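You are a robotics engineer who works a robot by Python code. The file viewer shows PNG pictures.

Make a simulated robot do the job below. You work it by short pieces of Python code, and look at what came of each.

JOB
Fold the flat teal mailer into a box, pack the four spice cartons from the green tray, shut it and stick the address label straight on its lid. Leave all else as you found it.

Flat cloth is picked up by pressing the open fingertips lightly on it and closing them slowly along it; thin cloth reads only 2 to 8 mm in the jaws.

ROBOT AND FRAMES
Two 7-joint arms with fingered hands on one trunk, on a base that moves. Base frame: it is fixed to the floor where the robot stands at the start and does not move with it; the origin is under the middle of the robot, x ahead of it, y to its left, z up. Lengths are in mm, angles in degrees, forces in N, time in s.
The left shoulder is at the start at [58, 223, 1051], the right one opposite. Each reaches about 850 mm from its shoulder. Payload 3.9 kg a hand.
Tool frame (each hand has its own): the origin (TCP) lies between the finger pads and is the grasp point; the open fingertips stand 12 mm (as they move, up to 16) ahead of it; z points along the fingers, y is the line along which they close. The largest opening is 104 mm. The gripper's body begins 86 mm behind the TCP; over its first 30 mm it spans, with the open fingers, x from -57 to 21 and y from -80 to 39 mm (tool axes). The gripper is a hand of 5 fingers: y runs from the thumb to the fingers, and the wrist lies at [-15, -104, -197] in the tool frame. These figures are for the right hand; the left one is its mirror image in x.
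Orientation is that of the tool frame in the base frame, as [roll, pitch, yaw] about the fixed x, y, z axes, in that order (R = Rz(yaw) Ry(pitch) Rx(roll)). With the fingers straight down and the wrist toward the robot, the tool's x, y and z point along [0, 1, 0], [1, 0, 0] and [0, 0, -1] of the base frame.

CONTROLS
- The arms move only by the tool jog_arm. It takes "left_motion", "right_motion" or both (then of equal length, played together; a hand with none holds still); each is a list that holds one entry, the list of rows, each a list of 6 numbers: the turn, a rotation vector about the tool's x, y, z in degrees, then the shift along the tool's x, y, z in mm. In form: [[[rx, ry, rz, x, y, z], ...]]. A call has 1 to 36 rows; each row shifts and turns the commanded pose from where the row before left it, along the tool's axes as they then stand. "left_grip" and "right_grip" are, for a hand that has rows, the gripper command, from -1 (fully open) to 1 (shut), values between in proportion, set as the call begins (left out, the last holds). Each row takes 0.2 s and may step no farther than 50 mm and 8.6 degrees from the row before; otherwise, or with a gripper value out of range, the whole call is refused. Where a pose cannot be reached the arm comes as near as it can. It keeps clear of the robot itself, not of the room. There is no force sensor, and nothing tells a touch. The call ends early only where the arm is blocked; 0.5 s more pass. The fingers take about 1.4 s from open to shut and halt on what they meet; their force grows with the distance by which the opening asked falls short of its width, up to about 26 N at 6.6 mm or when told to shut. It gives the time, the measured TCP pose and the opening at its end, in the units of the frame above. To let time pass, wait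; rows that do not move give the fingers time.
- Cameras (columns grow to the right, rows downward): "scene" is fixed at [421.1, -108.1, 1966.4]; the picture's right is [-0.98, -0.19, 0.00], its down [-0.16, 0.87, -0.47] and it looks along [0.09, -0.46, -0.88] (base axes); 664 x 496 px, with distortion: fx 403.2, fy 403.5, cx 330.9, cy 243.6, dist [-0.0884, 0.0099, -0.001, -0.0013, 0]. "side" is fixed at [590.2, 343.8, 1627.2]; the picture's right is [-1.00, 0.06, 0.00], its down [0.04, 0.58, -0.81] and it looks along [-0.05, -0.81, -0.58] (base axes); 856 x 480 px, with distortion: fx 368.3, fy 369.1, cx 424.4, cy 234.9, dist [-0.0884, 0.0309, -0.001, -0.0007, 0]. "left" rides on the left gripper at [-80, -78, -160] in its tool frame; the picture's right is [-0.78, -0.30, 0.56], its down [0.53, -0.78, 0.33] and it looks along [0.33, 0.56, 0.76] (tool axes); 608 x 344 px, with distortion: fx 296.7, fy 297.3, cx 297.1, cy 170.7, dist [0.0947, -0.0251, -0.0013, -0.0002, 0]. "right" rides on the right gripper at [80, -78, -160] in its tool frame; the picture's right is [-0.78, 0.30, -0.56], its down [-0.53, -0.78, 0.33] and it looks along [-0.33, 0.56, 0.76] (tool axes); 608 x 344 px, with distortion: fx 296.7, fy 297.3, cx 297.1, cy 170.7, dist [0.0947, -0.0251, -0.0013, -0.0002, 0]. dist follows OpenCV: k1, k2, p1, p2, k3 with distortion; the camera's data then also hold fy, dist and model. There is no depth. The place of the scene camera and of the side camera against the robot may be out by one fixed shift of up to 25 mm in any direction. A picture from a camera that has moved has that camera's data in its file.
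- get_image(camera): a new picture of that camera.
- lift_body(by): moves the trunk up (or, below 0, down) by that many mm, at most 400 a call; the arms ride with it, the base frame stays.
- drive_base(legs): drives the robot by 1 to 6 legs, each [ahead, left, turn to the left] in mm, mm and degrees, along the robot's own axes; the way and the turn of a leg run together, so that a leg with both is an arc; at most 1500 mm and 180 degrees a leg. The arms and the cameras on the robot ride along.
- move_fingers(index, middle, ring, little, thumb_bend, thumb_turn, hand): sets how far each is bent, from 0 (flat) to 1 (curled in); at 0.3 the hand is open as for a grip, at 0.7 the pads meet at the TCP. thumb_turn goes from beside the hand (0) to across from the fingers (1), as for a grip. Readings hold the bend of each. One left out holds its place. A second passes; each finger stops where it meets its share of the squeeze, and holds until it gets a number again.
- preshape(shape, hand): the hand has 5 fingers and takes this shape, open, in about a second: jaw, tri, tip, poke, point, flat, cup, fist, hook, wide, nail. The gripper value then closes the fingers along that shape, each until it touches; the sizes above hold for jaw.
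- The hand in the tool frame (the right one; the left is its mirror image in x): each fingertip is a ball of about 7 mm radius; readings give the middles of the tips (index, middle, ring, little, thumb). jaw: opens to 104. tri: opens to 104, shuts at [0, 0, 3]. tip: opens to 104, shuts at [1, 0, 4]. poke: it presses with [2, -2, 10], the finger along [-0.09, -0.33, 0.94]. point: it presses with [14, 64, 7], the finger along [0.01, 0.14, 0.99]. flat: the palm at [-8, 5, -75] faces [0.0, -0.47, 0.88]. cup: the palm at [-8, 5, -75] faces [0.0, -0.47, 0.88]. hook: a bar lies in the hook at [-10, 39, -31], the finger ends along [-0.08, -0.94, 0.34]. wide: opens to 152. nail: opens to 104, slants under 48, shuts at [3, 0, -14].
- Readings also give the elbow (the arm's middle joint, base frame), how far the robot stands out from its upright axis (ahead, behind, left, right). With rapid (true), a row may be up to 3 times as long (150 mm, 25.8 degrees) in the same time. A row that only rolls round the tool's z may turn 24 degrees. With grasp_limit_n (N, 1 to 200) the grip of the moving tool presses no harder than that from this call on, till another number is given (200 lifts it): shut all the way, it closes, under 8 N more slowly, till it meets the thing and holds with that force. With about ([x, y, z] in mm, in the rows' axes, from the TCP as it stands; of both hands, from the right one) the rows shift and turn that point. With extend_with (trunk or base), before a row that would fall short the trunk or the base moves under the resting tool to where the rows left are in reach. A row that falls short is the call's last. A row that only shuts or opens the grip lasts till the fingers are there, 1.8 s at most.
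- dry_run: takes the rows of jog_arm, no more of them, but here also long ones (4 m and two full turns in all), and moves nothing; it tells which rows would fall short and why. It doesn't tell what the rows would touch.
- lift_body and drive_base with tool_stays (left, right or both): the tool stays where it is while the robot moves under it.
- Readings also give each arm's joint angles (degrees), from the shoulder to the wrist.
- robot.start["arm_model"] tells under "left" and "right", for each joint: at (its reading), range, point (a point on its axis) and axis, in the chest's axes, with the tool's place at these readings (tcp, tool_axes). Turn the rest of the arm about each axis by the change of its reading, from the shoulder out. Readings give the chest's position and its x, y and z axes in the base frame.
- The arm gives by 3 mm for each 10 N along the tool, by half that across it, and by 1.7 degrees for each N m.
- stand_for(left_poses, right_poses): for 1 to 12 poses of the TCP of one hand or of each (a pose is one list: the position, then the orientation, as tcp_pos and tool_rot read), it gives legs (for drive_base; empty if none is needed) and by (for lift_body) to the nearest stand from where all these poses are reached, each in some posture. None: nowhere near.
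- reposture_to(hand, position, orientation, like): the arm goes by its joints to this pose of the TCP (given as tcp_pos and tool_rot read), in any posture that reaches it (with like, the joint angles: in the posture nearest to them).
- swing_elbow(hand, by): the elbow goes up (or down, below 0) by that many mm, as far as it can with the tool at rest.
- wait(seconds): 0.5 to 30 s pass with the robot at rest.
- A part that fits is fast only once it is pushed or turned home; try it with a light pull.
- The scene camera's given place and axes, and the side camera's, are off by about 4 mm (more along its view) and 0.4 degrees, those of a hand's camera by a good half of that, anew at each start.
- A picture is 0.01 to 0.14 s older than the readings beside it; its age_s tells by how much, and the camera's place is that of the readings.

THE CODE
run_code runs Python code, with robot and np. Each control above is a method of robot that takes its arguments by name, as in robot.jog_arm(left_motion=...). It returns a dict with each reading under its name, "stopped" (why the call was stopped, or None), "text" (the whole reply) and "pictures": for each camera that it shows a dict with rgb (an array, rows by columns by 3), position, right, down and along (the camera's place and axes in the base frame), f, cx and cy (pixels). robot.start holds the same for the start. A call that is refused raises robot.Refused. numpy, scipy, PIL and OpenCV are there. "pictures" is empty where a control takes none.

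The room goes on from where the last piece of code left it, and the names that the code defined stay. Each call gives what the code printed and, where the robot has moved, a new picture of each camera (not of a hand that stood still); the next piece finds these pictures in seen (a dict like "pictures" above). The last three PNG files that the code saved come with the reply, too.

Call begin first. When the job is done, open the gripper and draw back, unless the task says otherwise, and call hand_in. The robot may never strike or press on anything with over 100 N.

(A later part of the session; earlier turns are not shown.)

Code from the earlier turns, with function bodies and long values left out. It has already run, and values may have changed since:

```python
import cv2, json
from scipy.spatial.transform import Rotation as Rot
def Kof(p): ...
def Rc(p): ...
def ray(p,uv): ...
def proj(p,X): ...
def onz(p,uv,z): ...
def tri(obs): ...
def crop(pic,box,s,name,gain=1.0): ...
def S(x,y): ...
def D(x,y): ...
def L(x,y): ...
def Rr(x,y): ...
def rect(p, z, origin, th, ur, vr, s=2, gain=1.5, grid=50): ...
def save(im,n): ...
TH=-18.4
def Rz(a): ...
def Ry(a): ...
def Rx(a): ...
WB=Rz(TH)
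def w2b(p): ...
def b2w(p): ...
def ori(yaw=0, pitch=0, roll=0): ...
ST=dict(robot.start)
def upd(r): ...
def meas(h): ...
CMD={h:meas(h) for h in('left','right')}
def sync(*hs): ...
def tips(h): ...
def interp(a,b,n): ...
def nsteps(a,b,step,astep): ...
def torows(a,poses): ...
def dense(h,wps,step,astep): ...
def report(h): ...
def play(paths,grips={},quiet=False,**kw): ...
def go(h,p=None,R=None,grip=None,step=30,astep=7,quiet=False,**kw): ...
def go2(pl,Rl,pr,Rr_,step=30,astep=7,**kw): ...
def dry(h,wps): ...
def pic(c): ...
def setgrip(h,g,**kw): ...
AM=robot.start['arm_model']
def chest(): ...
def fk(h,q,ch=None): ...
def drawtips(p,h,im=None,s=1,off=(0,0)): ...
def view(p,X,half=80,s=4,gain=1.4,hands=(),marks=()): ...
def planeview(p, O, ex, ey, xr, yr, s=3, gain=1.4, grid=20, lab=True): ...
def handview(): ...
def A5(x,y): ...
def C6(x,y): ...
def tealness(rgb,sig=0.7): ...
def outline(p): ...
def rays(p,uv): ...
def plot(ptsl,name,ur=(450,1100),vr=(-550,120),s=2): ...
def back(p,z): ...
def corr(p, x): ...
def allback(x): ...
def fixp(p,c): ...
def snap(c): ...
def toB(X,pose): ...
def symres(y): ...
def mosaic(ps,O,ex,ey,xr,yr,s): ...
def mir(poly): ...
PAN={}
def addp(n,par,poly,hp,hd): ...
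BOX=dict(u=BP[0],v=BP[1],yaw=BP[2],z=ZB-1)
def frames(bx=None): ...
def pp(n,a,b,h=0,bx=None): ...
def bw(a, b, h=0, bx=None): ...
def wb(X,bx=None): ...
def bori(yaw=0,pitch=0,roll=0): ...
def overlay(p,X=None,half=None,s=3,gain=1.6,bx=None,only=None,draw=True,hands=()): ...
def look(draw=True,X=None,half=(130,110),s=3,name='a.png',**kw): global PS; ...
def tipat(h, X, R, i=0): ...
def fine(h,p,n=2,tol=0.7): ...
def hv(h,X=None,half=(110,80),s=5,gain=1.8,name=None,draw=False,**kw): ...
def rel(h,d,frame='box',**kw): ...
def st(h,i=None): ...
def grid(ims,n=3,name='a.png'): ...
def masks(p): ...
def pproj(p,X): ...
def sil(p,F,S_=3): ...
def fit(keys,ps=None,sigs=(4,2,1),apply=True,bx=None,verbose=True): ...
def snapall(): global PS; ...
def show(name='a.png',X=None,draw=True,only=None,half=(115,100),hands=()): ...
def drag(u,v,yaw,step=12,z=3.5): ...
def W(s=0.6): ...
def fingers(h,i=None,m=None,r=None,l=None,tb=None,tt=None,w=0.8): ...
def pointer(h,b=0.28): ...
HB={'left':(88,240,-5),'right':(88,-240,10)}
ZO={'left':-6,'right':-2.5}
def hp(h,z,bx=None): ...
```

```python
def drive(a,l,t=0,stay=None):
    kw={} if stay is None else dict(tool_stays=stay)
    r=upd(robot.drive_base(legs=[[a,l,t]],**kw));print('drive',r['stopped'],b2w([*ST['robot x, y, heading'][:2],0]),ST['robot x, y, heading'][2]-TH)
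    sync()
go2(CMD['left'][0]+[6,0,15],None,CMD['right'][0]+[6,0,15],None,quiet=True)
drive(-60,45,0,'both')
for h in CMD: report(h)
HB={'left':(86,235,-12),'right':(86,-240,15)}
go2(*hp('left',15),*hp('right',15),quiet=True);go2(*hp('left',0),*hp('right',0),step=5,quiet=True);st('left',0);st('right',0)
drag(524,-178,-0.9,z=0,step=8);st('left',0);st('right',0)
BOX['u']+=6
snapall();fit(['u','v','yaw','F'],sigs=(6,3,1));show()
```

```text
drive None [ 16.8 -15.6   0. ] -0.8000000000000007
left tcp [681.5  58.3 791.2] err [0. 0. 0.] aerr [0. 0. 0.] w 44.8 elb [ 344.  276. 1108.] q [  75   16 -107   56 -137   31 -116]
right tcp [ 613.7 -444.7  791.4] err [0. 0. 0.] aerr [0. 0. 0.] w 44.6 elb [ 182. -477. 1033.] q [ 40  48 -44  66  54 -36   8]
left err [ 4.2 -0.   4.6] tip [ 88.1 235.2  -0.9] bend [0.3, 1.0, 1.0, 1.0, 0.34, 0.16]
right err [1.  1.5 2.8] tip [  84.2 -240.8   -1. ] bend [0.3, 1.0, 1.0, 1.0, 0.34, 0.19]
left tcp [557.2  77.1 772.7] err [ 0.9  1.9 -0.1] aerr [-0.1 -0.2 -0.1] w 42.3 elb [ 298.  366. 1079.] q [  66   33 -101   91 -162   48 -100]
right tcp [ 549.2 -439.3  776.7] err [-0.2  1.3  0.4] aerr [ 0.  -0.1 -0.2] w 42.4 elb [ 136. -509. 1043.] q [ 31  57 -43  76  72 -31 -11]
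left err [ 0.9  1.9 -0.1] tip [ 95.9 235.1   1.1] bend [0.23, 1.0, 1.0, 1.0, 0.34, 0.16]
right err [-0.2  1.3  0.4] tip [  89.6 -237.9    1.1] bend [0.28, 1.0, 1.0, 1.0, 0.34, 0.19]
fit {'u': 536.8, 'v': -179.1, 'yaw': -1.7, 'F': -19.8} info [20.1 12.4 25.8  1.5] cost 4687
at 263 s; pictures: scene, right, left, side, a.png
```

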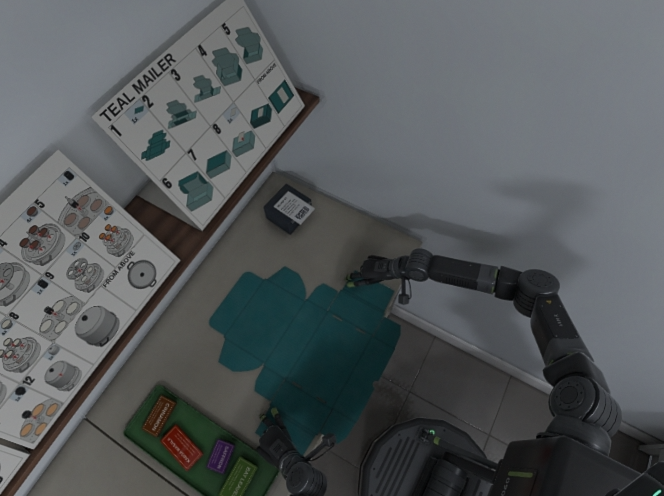

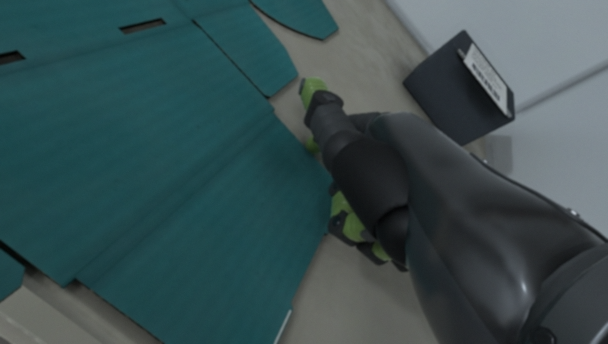

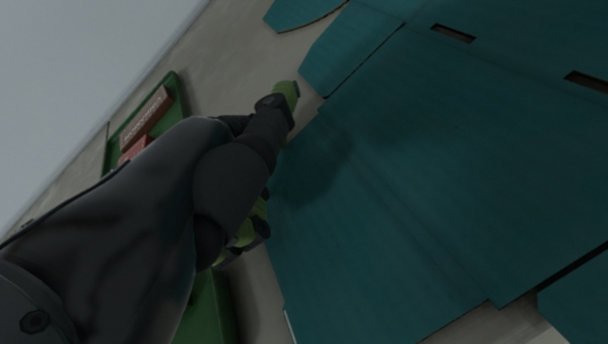

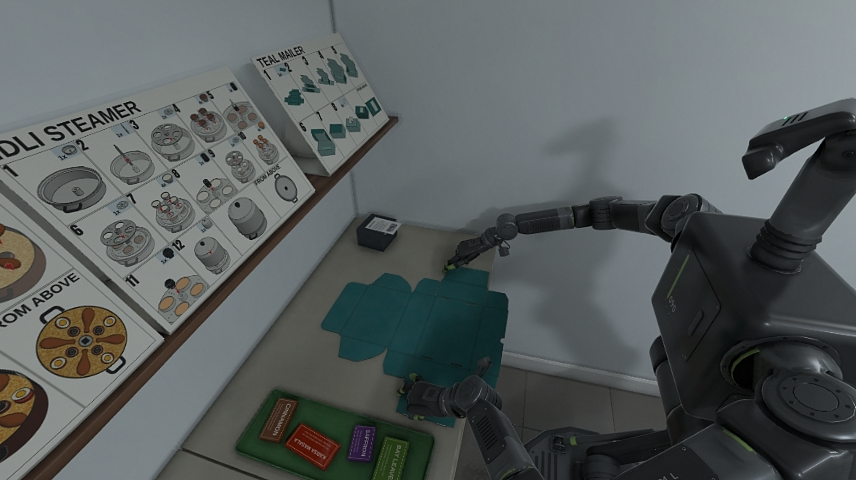

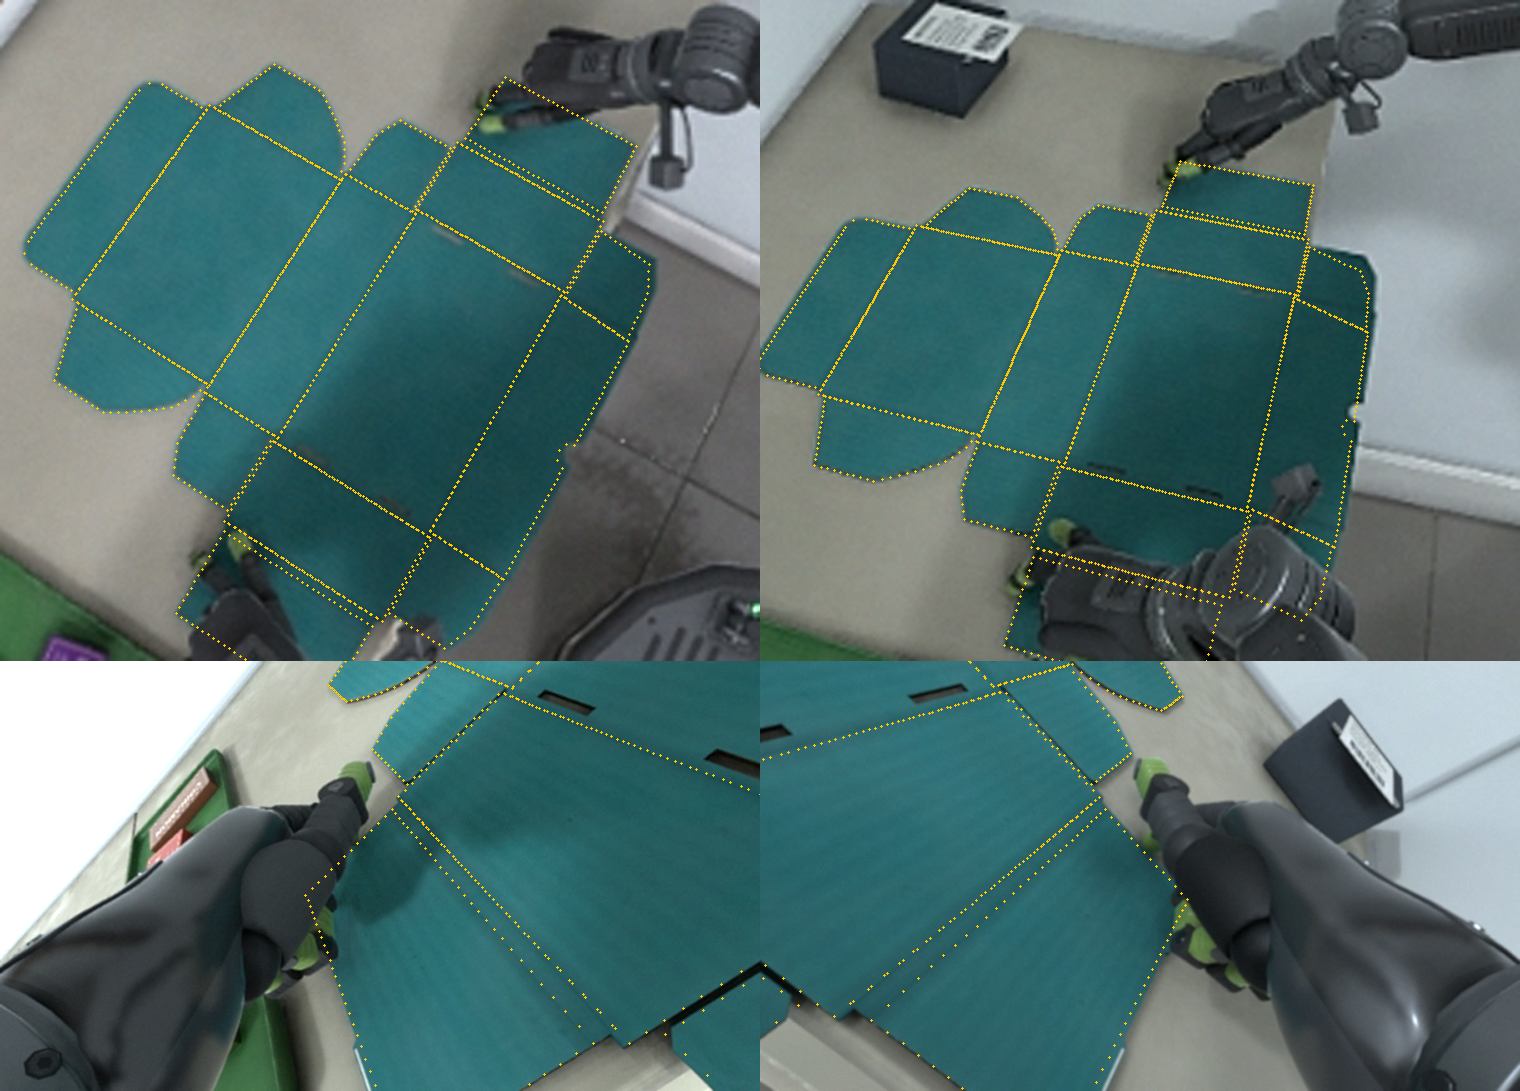

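```python
BOX['F']=0
def capsules(h,pose=None,ft=None):
    p,R=pose or meas(h);sg=1 if h=='right' else -1
    T=lambda x:p+R@(np.array(x,float)*[sg,1,1])
    ft=np.array(ST[h+'_fingertips'] if ft is None else ft)*[sg,1,1]
    C=[]
    for i,m in enumerate([(8,30,-78),(-10,32,-78),(-27,30,-79),(-43,22,-84)]):
        m=np.array(m,float);t=ft[i];d=np.linalg.norm(t-m);L1=47 if i<3 else 38;L2=np.clip(d-L1+8,30,42) if i<3 else 32
        if d>=L1+L2: k=m+(t-m)*L1/(L1+L2)
        else:
            x=(d*d+L1*L1-L2*L2)/(2*d);y=np.sqrt(max(0,L1*L1-x*x));e=(t-m)/d;n=np.array([0,e[2],-e[1]]);k=m+e*x+n*y
        C+=[(T(m),T(k),9,'f%d'%i),(T(k),T(t),8,'f%d'%i)]
    tb=np.array([12,-45,-112.]);C+=[(T(tb),T(tb*0.45+ft[4]*0.55),17,'th'),(T(tb*0.45+ft[4]*0.55),T(ft[4]),11,'th')]
    for x in(5,-18,-40): C.append((T((x,22,-84)),T((x*0.6-6,-50,-130)),17,'palm'))
    C+=[(T((-15,-50,-130)),T((-15,-90,-180)),36,'wrist'),(T((-15,-104,-197)),T((-15,-104,-197)),52,'wrist'),(T((80,-82,-168)),T((80,-82,-168)),24,'cam'),(T((80,-85,-172)),T((10,-80,-165)),10,'cam')]
    if pose is None:
        pts=fk(h,ST[h+'_joint angles'])[2]
        C+=[(pts[5],pts[3],52,'fore'),(pts[3],pts[3],66,'elb'),(pts[3],pts[1],62,'upper')]
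    return C
def robmask(p):
    H,W_=p['rgb'].shape[:2];m=np.zeros((H,W_),np.uint8)
    for h in CMD:
        for A,B_,r,n in capsules(h):
            if p['cam']==h and n in('cam','wrist','fore','elb','upper'): continue
            Q=A+(B_-A)*np.linspace(0,1,14)[:,None];uv,z=pproj(p,Q)
            cc=np.linalg.norm(w2b(Q)-p['position'],axis=1)
            for (x,y),zz,dd in zip(uv,z,cc):
                if zz>20 and zz>0.45*dd: cv2.circle(m,(int(x),int(y)),int((r+5)*p['f']/zz*dd/zz)+2,1,-1)
    return m
def snap(c):
    p=fixp(pic(c),c)
    if c in CMD: p['tool']=meas(c)
    p['rob']=robmask(p);return p
def masks(p):
    if 'mk' in p: return p['mk']
    a=cv2.GaussianBlur(p['rgb'].astype(np.float32),(0,0),0.6);R,G,B=a[...,0],a[...,1],a[...,2]
    lum=a.mean(-1);t=(np.minimum(G,B+3)-R)/(lum+6)
    teal=np.clip((t-0.13)/0.3,0,1)*(B>0.8*G)*(B<1.35*G)
    sat=(a.max(-1)-a.min(-1))/(lum+6)
    bg=((R>=B*1.05)&(sat<0.3)&(lum>42))|((lum>100)&(sat<0.2))|(p['rob']==0)
    known=cv2.morphologyEx(((teal>0.5)|bg).astype(np.uint8),cv2.MORPH_CLOSE,np.ones((3,3)))
    known=cv2.erode(known,np.ones((3,3)))
    p['mk']=(teal.astype(np.float32),known.astype(np.float32));return p['mk']
go2(CMD['left'][0]+[8,0,70],None,CMD['right'][0]+[8,0,70],None,quiet=True)
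upd(robot.preshape(shape='jaw',hand='left'));setgrip('left',-1)
def thumbhook(h):
    upd(robot.preshape(shape='nail',hand=h));W(0.8);setgrip(h,0.1);W(0.5)
    fingers(h,1,1,1,1,w=0.5);fingers(h,1,1,1,1,w=0.5);print(h,ST[h+'_fingertips'])
thumbhook('right')
snapall();fit(['u','v','yaw','F'],sigs=(3,1))
RL=bori(-60,0);RR=bori(15,15)
dry('left',[(bw(30,50,60),RL),(bw(30,50,3),RL)])
def arcpt(n,r,s,ang,off=9.5):
    b=dict(BOX);b[n]=ang;d=PAN[n];out=np.cross([0,0,1.],d['hd'])
    X=d['hp']*np.abs(out)+out*r+np.abs(d['hd'])*s
    return pp(n,X[0],X[1],-off,b)
print([wb(arcpt('F',58,-70,a)) for a in(0,45,90,135)])
dry('right',[(tipat('right',bw(-175,-70,40),RR,4),RR),(tipat('right',bw(-175,-70,-16),RR,4),RR)]+[(tipat('right',arcpt('F',58,-70,a),RR,4),RR) for a in(0,45,90,135)])
p=PS['side'];save(np.hstack([(np.dstack([masks(p)[0],masks(p)[1],p['rob']])*255).astype(np.uint8) for p in (PS['left'],PS['right'])]),'a.png')
```

```text
right [[4.6, -5.7, -56.8], [-10.3, -6.9, -57.9], [-24.9, -9.7, -62.4], [-35.5, -9.1, -66.8], [1.1, -31.9, -13.3]]
fit {'u': 536.4, 'v': -179.6, 'yaw': -1.5, 'F': 9.5} info [13.8  8.7 18.5  0.7] cost 4315
left hand would fall short: row 1, 2 (row 1: joint 7 at its end (1 is at the shoulder); short by 22.0 mm and 5.0 degrees; another posture of the arm reaches the last pose; with extend_with the robot looks for a place from which the rows are in reach)
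left fingertips at the last pose, as now bent (base frame): [[502.0, -360.0, 785.0], [519.0, -358.0, 784.0], [534.0, -355.0, 788.0], [550.0, -350.0, 807.0], [487.0, -243.0, 785.0]]
[array([-134. ,  -70. ,  -10.5]), array([-123.7,  -70. ,   33.3]), array([-85.5, -70. ,  57. ]), array([-41.7, -70. ,  46.7])]
every row is in reach
right fingertips at the last pose, as now bent (base frame): [[404.0, -388.0, 881.0], [400.0, -403.0, 881.0], [395.0, -417.0, 885.0], [394.0, -428.0, 890.0], [389.0, -391.0, 832.0]]
at 275 s; pictures: scene, right, left, side, a.png
```

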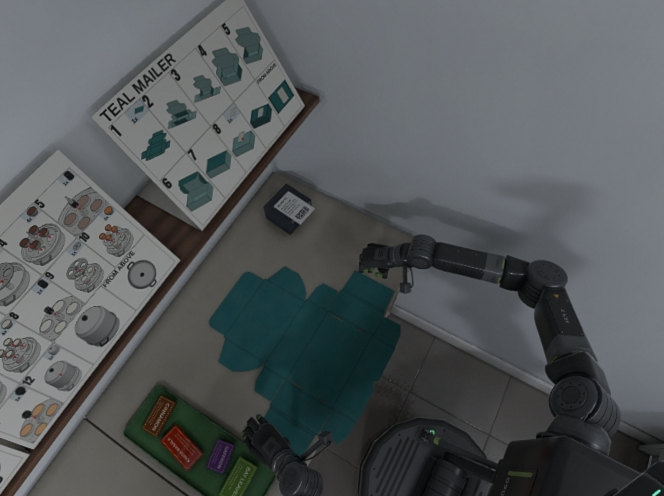

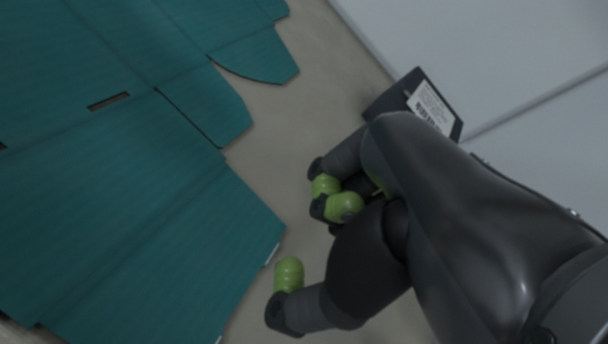

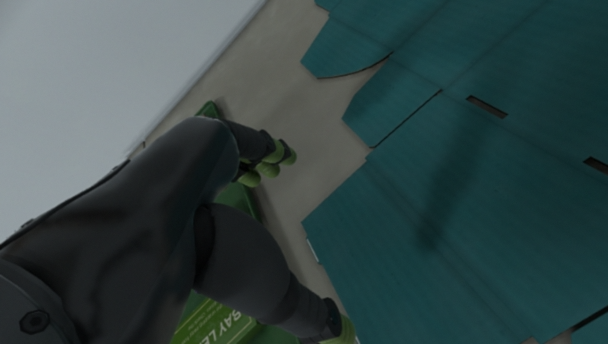

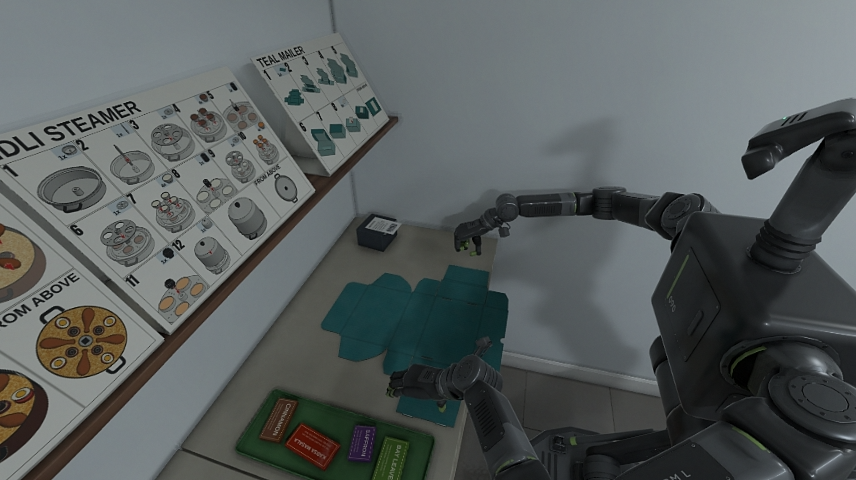

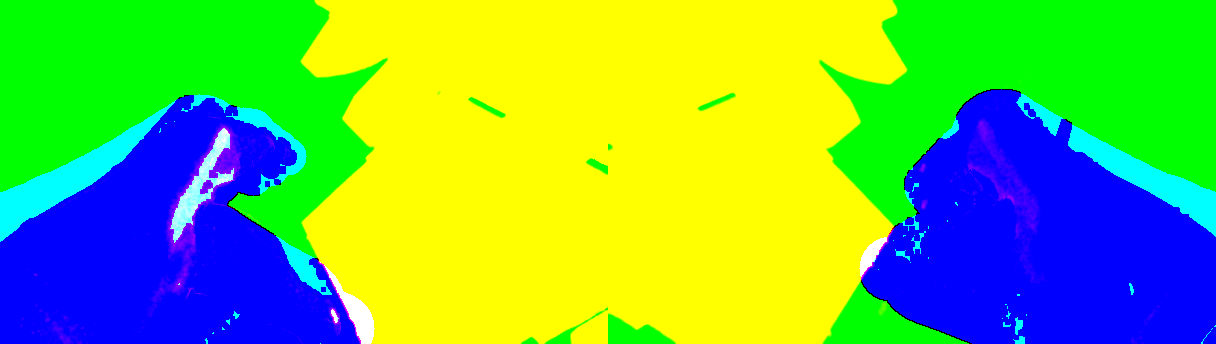

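```python
RNG={h:np.array(AM[h]['range']) for h in CMD}
def ik(h,p,R,q0,ch=None,it=60,null=True):
    q=np.array(q0,float);lo,hi=RNG[h].T;mid=(lo+hi)/2;hw=(hi-lo)/2
    for k in range(it):
        t,Rt,pts,ax=fk(h,q,ch)
        e=np.r_[(p-t)/200,Rot.from_matrix(R@Rt.T).as_rotvec()]
        J=np.vstack([np.cross(ax,t-pts).T/200,ax.T])
        Ji=J.T@np.linalg.inv(J@J.T+1e-3*np.eye(6))
        dq=Ji@e
        if null and k<it-8:
            z=(q-mid)/hw;dq+=(np.eye(7)-Ji@J)@(-z**5*0.5)
        m=np.abs(dq).max();dq*=min(1,0.3/m) if m>0 else 1
        q=np.clip(q+np.degrees(dq),lo,hi)
        if not null and np.abs(e).max()<1e-3: break
    t,Rt,pts,ax=fk(h,q,ch)
    return q,np.linalg.norm(p-t),np.degrees(Rot.from_matrix(R@Rt.T).magnitude()),pts[3]
def postures(h,p,R,n=14,ch=None):
    rs=np.random.RandomState(0);out=[]
    for i in range(n):
        q0=np.array(ST[h+'_joint angles']) if i==0 else RNG[h][:,0]+rs.rand(7)*(RNG[h][:,1]-RNG[h][:,0])
        if i>0: q0[:4]=[60,30,-20-100*rs.rand(),80]
        q,e,a,el=ik(h,np.array(p,float),R,q0,ch)
        if e<2 and a<1 and not any(np.abs(q-o[0]).max()<25 for o in out): out.append((q,el))
    for q,el in out: print(h,q.round(0),'margin',np.minimum(q-RNG[h][:,0],RNG[h][:,1]-q).min().round(0),'elbow',el.round(0))
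    return out
report('left');report('right')
for y in(-45,-60,-90): print(y);o=postures('left',bw(30,50,3),bori(y,0))
o=postures('left',bw(0,100,60),bori(0,0))
o=postures('right',tipat('right',bw(-175,-70,-16),RR,4),RR)
```

```text
left tcp [564.8  78.6 840.1] err [ 0.4  3.4 -2.7] aerr [ 0.1 -0.2 -0.2] w 97.1 elb [ 307.  379. 1118.] q [  75   36 -101   98 -153   52 -103]
right tcp [ 556.7 -441.   847.8] err [-0.7 -0.4  1.5] aerr [ 0.  -0.1 -0.2] w 35.7 elb [ 135. -521. 1070.] q [ 35  62 -41  82  71 -39  -6]
-45
left [  77.    0. -111.   57. -108.   30. -153.] margin 19.0 elbow [ 356.  185. 1114.]
left [ 59.   1. -75.  57.  49. -47.  11.] margin 24.0 elbow [ 320.  190. 1031.]
-60
left [  83.   -4. -127.   50.  -57.   21.  159.] margin 13.0 elbow [ 360.  162. 1144.]
left [ 61.  -0. -74.  50.  66. -46. -17.] margin 23.0 elbow [ 324.  183. 1038.]
-90
left [ 69. -17. -79.   9. -72.  60. 100.] margin 6.0 elbow [ 325.   90. 1088.]
left [ 68. -18. -58.   8.  87. -61. -80.] margin 5.0 elbow [ 324.   88. 1088.]
left [  85.    4. -111.   81. -134.   66.  -85.] margin 27.0 elbow [ 365.  210. 1157.]
left [ 60.   6. -76.  81.  22. -81.  71.] margin 29.0 elbow [ 321.  219. 1032.]
left [  30.  -16.  -31.   81.  162.   83. -149.] margin 2.0 elbow [205. 105. 937.]
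right [ -3.  52. -37. 120.  -3. -41.  53.] margin 24.0 elbow [  33. -491.  992.]
right [-16.  30. -11. 120.  14. -43.  13.] margin 24.0 elbow [ -34. -398.  922.]
right [  48.   64. -100.  120.  161.   47.  -83.] margin 3.0 elbow [ 147. -525. 1088.]
right [ 18.  62. -64. 120. -12. -43.  76.] margin 24.0 elbow [  88. -519. 1040.]
at 275 s; pictures: none, as the robot has not moved
```

```python
def rpy(R): return [float(x) for x in Rot.from_matrix(WB@R).as_euler('xyz',degrees=True)]
def repost(h,p,R,like):
    r=upd(robot.reposture_to(hand=h,position=[float(x) for x in w2b(p)],orientation=rpy(R),like=[float(x) for x in like]))
    print(r['stopped']);sync(h);report(h)
go('left',[540,100,1020],ori(-25,15))
q,e,a,el=ik('left',np.array([540,100,1020.]),ori(-25,15),[60,20,-50,90,30,-70,30]);print(q,e,a,el)
repost('left',[540,100,1020],ori(-25,15),q)
```

```text
left tcp [ 538.1  101.3 1018.5] err [-1.9  1.3 -1.5] aerr [ 0.  -0.1 -0.1] w 97.1 elb [ 262.  446. 1210.] q [  94   51  -97  115 -134   49 -121]
[ 64.7  46.4 -61.1 115.5  44.3 -64.6  41.6] 3.4135644425146874e-13 5.181086671662755e-14 [ 260.5  430.8 1106.8]
None
left tcp [ 540.3   99.3 1019. ] err [0. 0. 0.] aerr [0. 0. 0.] w 97.1 elb [ 262.  431. 1108.] q [ 66  47 -62 115  45 -64  42]
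at 284 s; pictures: scene, left, side
```

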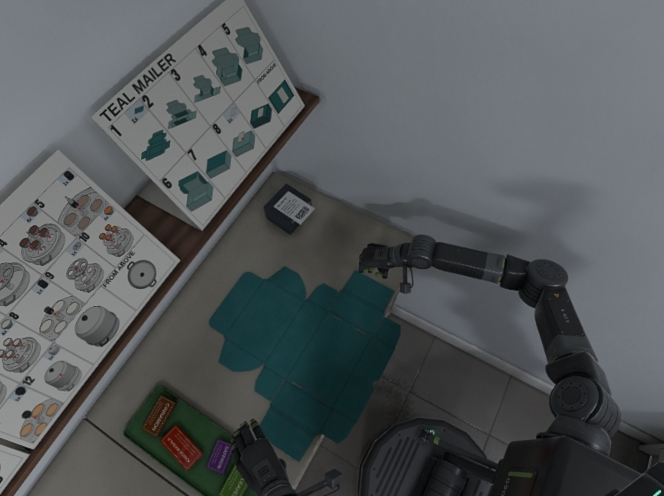

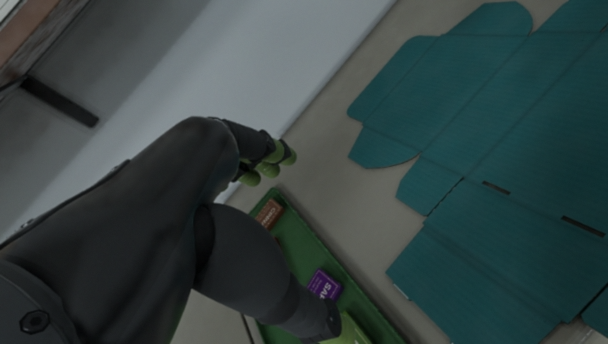

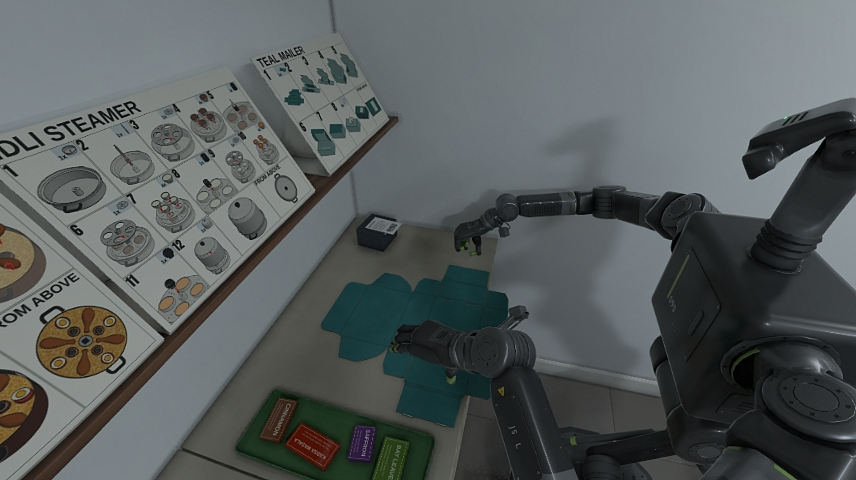

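```python
BOX['F']=0
go('right',tipat('right',bw(-150,-170,70),RR,4),RR,quiet=True)
go('right',tipat('right',bw(-178,-70,50),RR,4),RR)
go('left',bw(30,50,50),RL);go('left',bw(30,50,13),RL,step=15,quiet=True);go('left',bw(30,50,2),RL,step=4);st('left')
go('right',tipat('right',bw(-178,-70,-20),RR,4),RR,step=15);st('right')
snapall();fit(['u','v','yaw','F','eFL','eFR'],sigs=(3,1));show()
```

```text
right tcp [ 389.3 -239.2  830.6] err [-0.9 -1.3 -0.2] aerr [ 0.2 -0.1  0.2] w 35.7 elb [  36. -506. 1015.] q [ -2  57 -32 130   6 -49  50]
left tcp [ 567.3 -130.   836.7] err [-0.4  0.4  1.3] aerr [-0.1 -0.2 -0. ] w 97.1 elb [ 336.  202. 1062.] q [ 66   3 -77  58  68 -49 -10]
left tcp [ 567.2 -130.5  792.5] err [-0.5 -0.1  5.1] aerr [-0.7 -0.6 -0. ] w 96.6 elb [ 326.  189. 1045.] q [ 62   1 -76  52  69 -45 -16]
left err [-0.5 -0.1  5.1] tip [[ 52.7  -3.3   5.6]
 [ 68.9   4.4   4.5]
 [ 82.1  12.1   7.7]
 [ 95.5  22.6  26.4]
 [ -0.6 101.    4.6]] bend [0.31, 0.3, 0.3, 0.3, 0.33, 0.97]
right tcp [ 390.5 -239.2  760.2] err [ 0.3 -1.2 -0.6] aerr [ 0.3 -0.2  0.3] w 35.7 elb [  22. -485.  982.] q [ -5  51 -34 120  -2 -40  50]
right err [ 0.3 -1.2 -0.6] tip [[-165.3  -64.5   28.1]
 [-162.7  -79.3   28.8]
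 [-162.6  -94.4   32.3]
 [-160.4 -104.8   36.7]
 [-177.7  -71.4  -20.8]] bend [1.0, 1.0, 1.0, 1.0, 0.39, 1.0]
fit {'u': 536.9, 'v': -179.5, 'yaw': -1.5, 'F': 1.8, 'eFL': 1.2, 'eFR': -0.9} info [ 7.3  4.   7.3 12.1  0.2  0.6] cost 2633
at 297 s; pictures: scene, right, left, side, a.png
```

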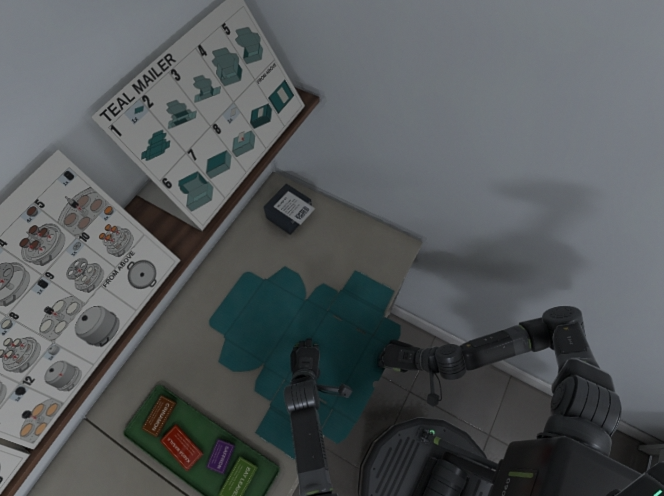

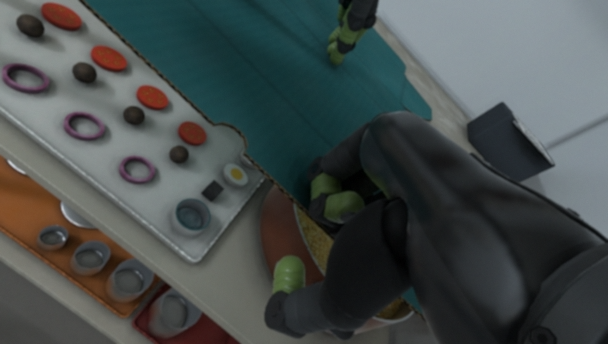

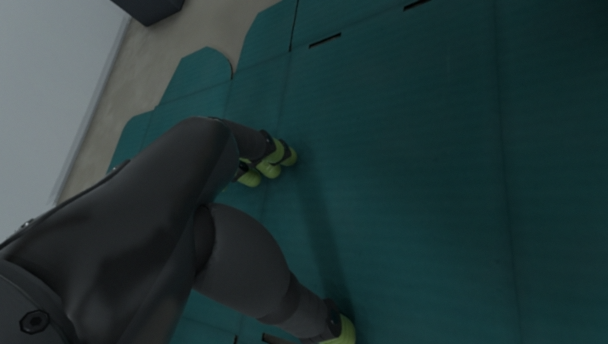

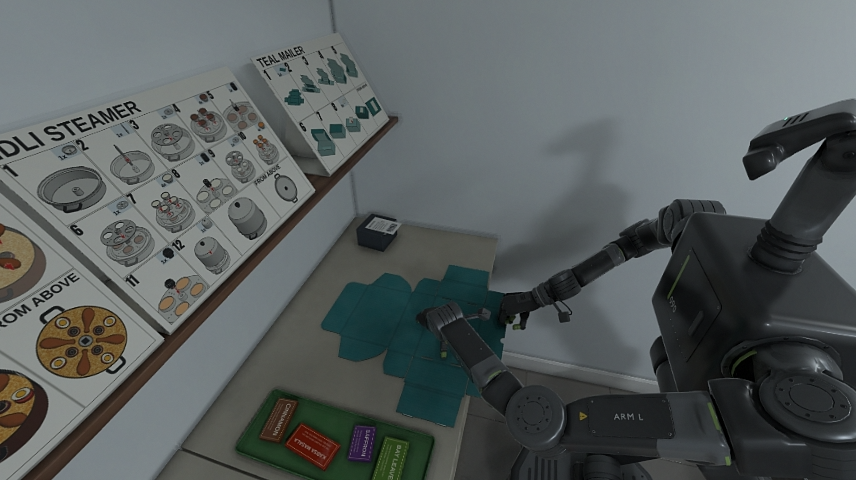

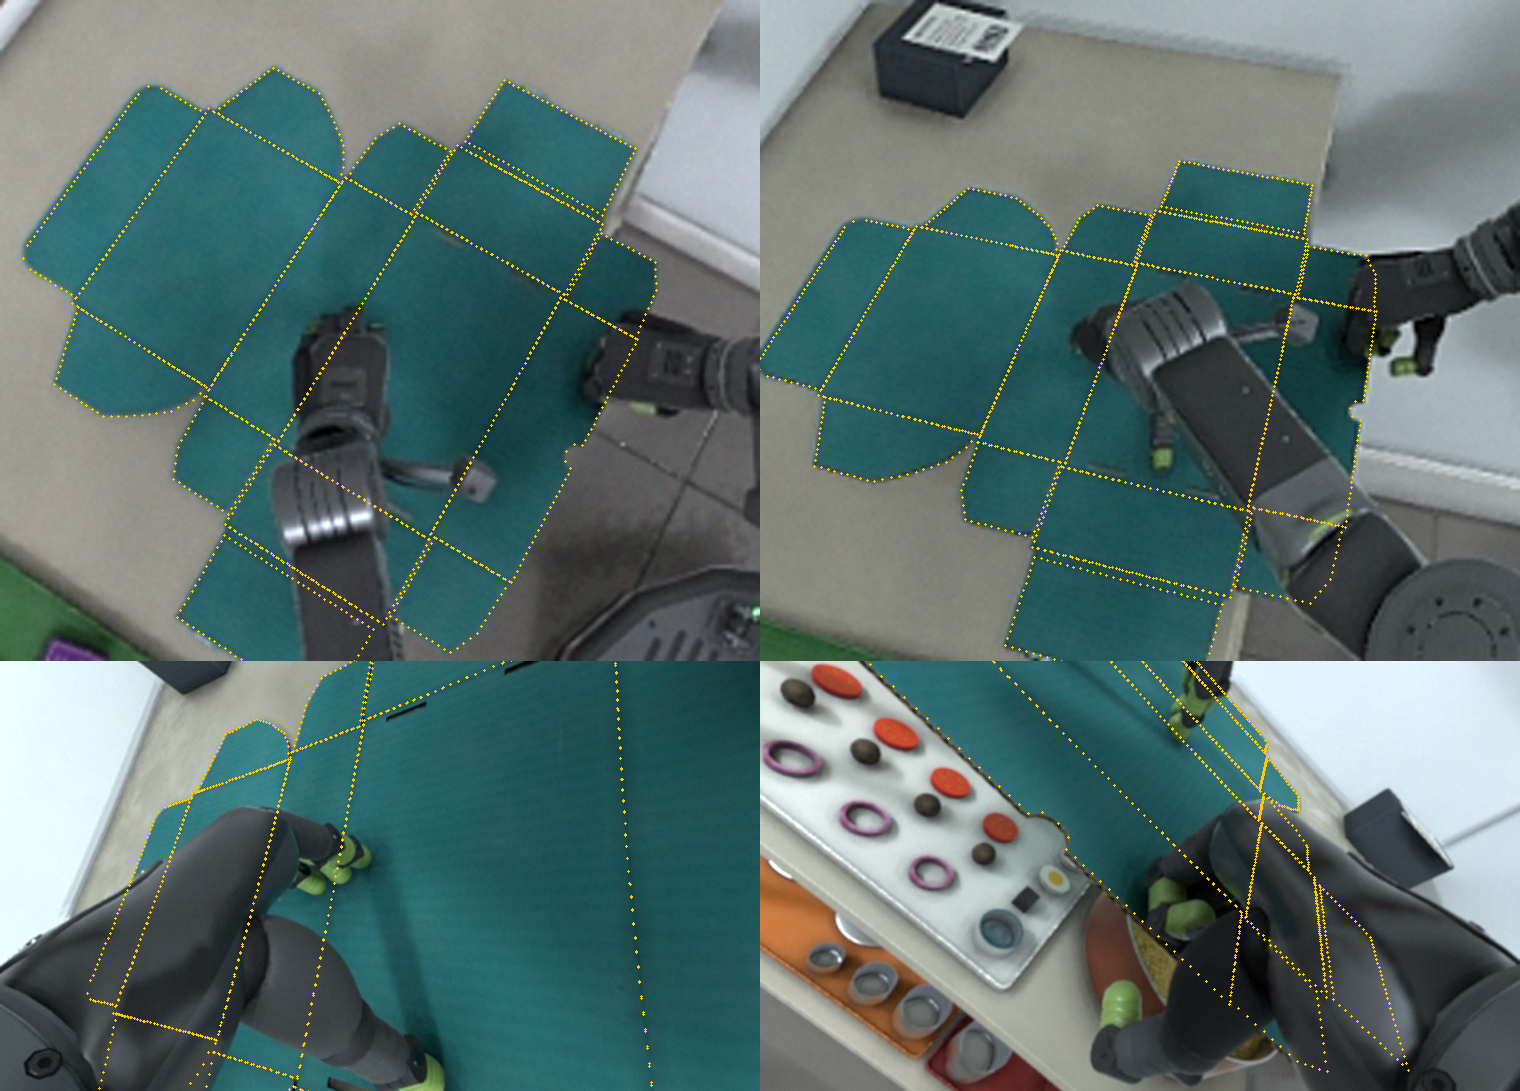

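```python
for k in('F','eFL','eFR'): BOX[k]=0
def tpath(h,Xs,R,i=0):
    return [(tipat(h,X,R,i),R) for X in Xs]
go('right',tipat('right',bw(-172,-70,-14),RR,4),RR,quiet=True)
go('right',tipat('right',bw(-137,-70,-14),RR,4),RR,step=10,quiet=True)
play({'right':tpath('right',[arcpt('F',60,-70,a) for a in range(0,91,6)],RR,4)});st('right',4);st('left')
BOX['F']=90
snapall();fit(['u','v','yaw','F','eFL','eFR'],sigs=(4,2,1));show()
```

```text
right tcp [ 481.7 -241.4  839.1] err [-1.4 -1.1 -0.7] aerr [ 0.3 -0.2  0.3] w 37.5 elb [ 104. -486. 1000.] q [ 18  51 -38 116  19 -49  40]
right err [-1.4 -1.1 -0.7] tip [-87.7 -72.8  57.6] bend [1.0, 1.0, 1.0, 1.0, 0.38, 1.0]
left err [2.6 0.9 9.3] tip [[55.5 -2.3  9.2]
 [71.2  5.7  7.9]
 [84.9 13.2 11.3]
 [98.3 23.6 30.1]
 [ 2.4 99.5  9.8]] bend [0.31, 0.3, 0.3, 0.3, 0.38, 0.97]
fit {'u': 554.0, 'v': -187.4, 'yaw': 2.9, 'F': 61.8, 'eFL': 2.1, 'eFR': 2.9} info [15.   5.3  9.1 15.4  0.7  0.4] cost 5517
at 305 s; pictures: scene, right, left, side, a.png
```

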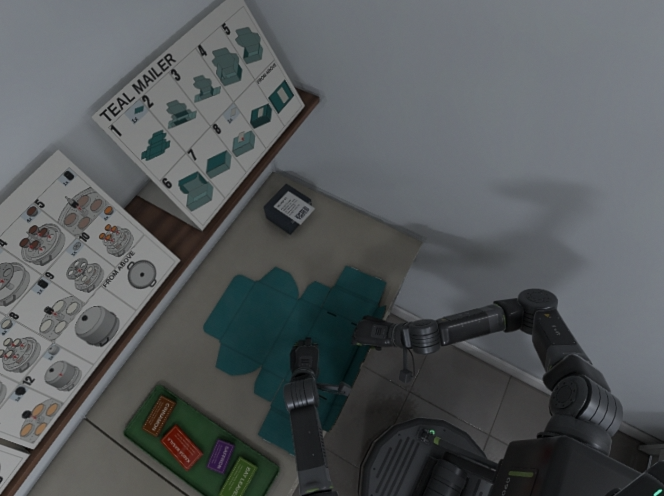

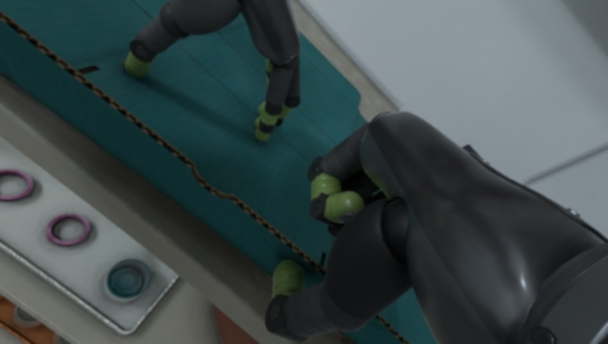

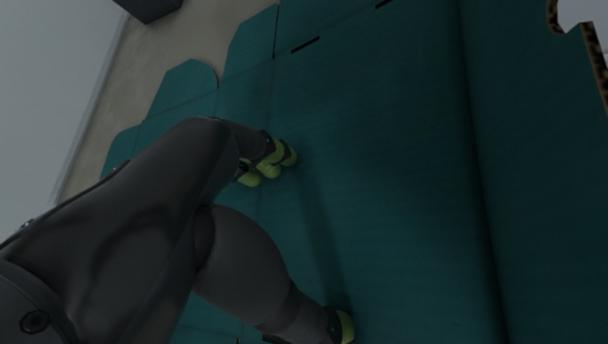

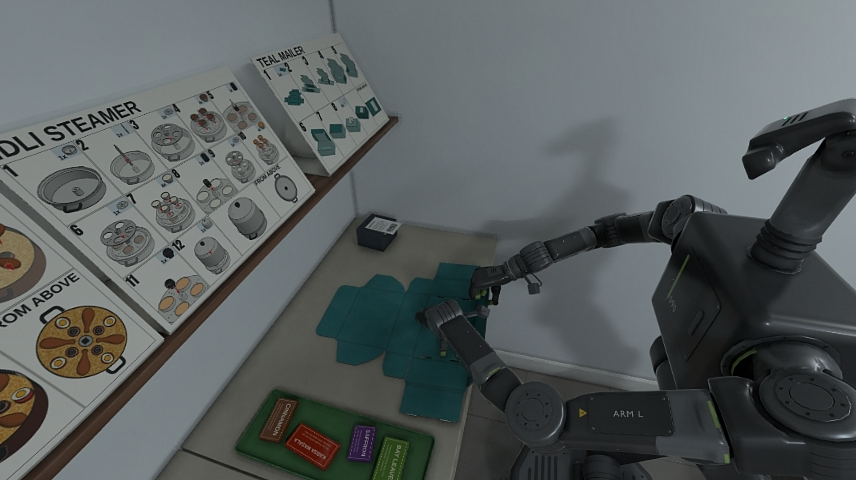

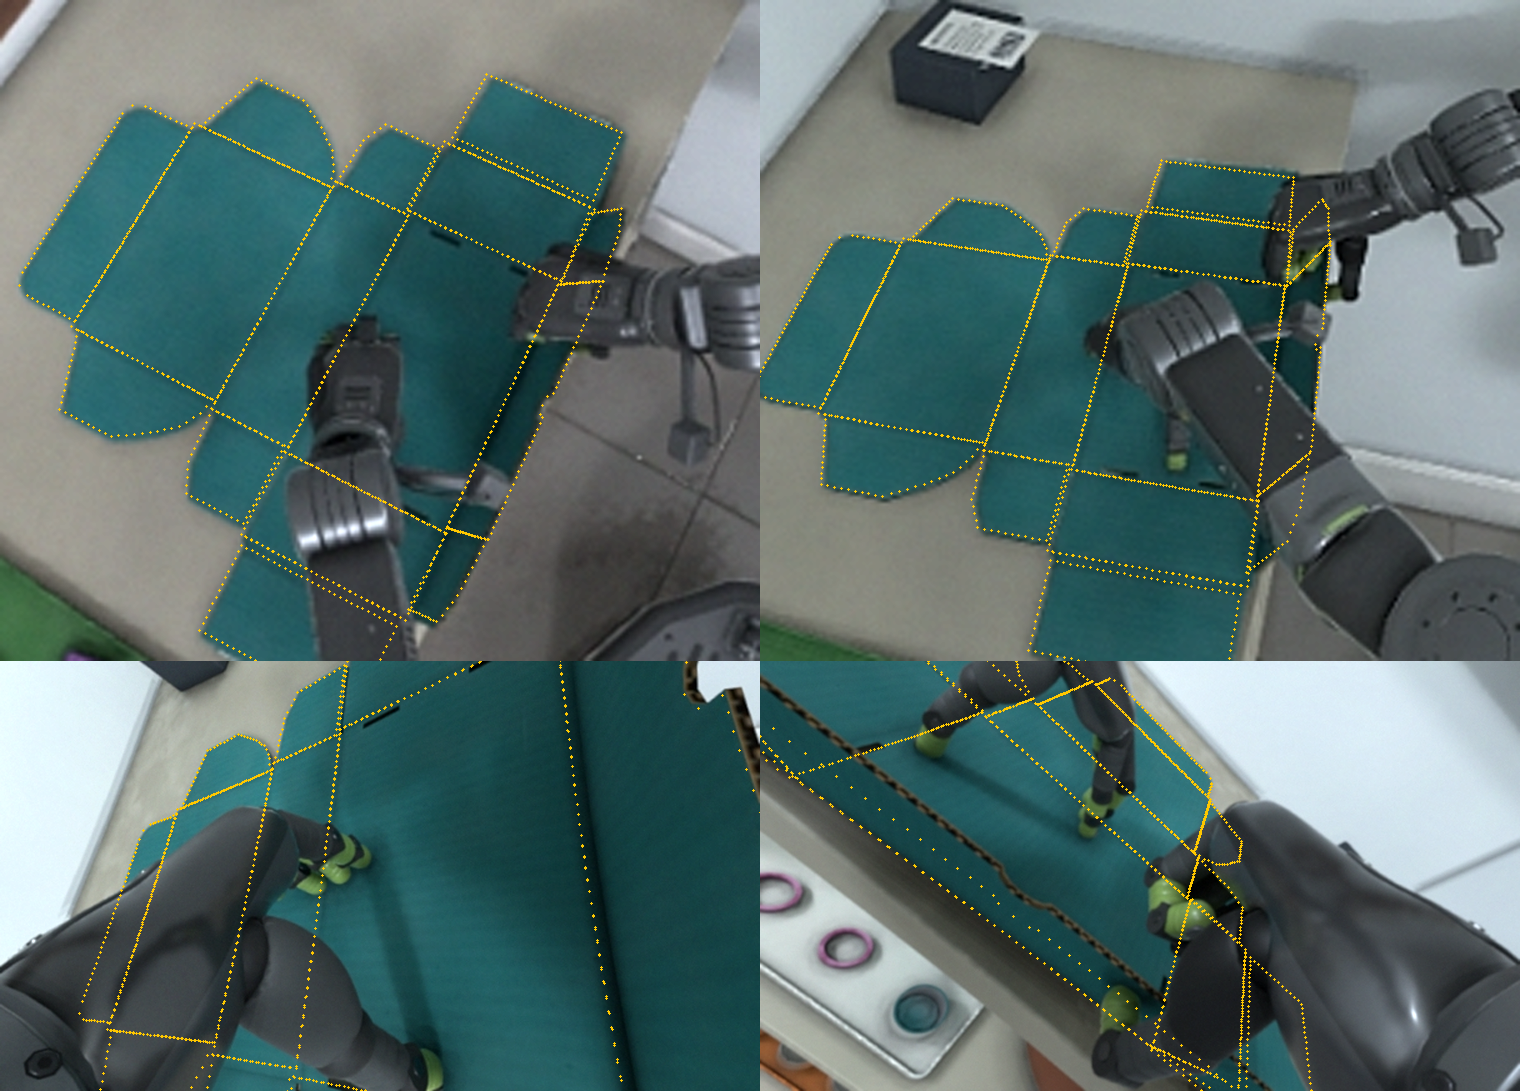

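```python
fit(['u','v','yaw','F','tp','tr','z'],sigs=(2,1),apply=False)
rel('right',[-25,0,-15],step=8);rel('right',[-45,0,-15],step=10);st('left')
BOX['F']=35;BOX['eFL']=BOX['eFR']=0
snapall();fit(['u','v','yaw','F'],sigs=(6,2,1));show()
```

```text
fit {'u': 550.9, 'v': -184.1, 'yaw': 2.6, 'F': 64.7, 'tp': 0.6, 'tr': 0.1, 'z': 787.9} info [15.7  5.4  8.9 16.5 10.7  6.5  8.8] cost 5235
left err [ 3.1 -0.9  5.7] tip [[ 38.7   0.6   6.1]
 [ 55.1   7.3   4.9]
 [ 69.3  13.7   8.5]
 [ 83.3  23.1  27.3]
 [ -6.8 107.6   6.1]] bend [0.31, 0.3, 0.3, 0.3, 0.35, 0.97]
fit {'u': 553.1, 'v': -182.9, 'yaw': 2.6, 'F': 39.2} info [5.8 3.4 6.3 5.6] cost 3666
at 310 s; pictures: scene, right, side, a.png
```

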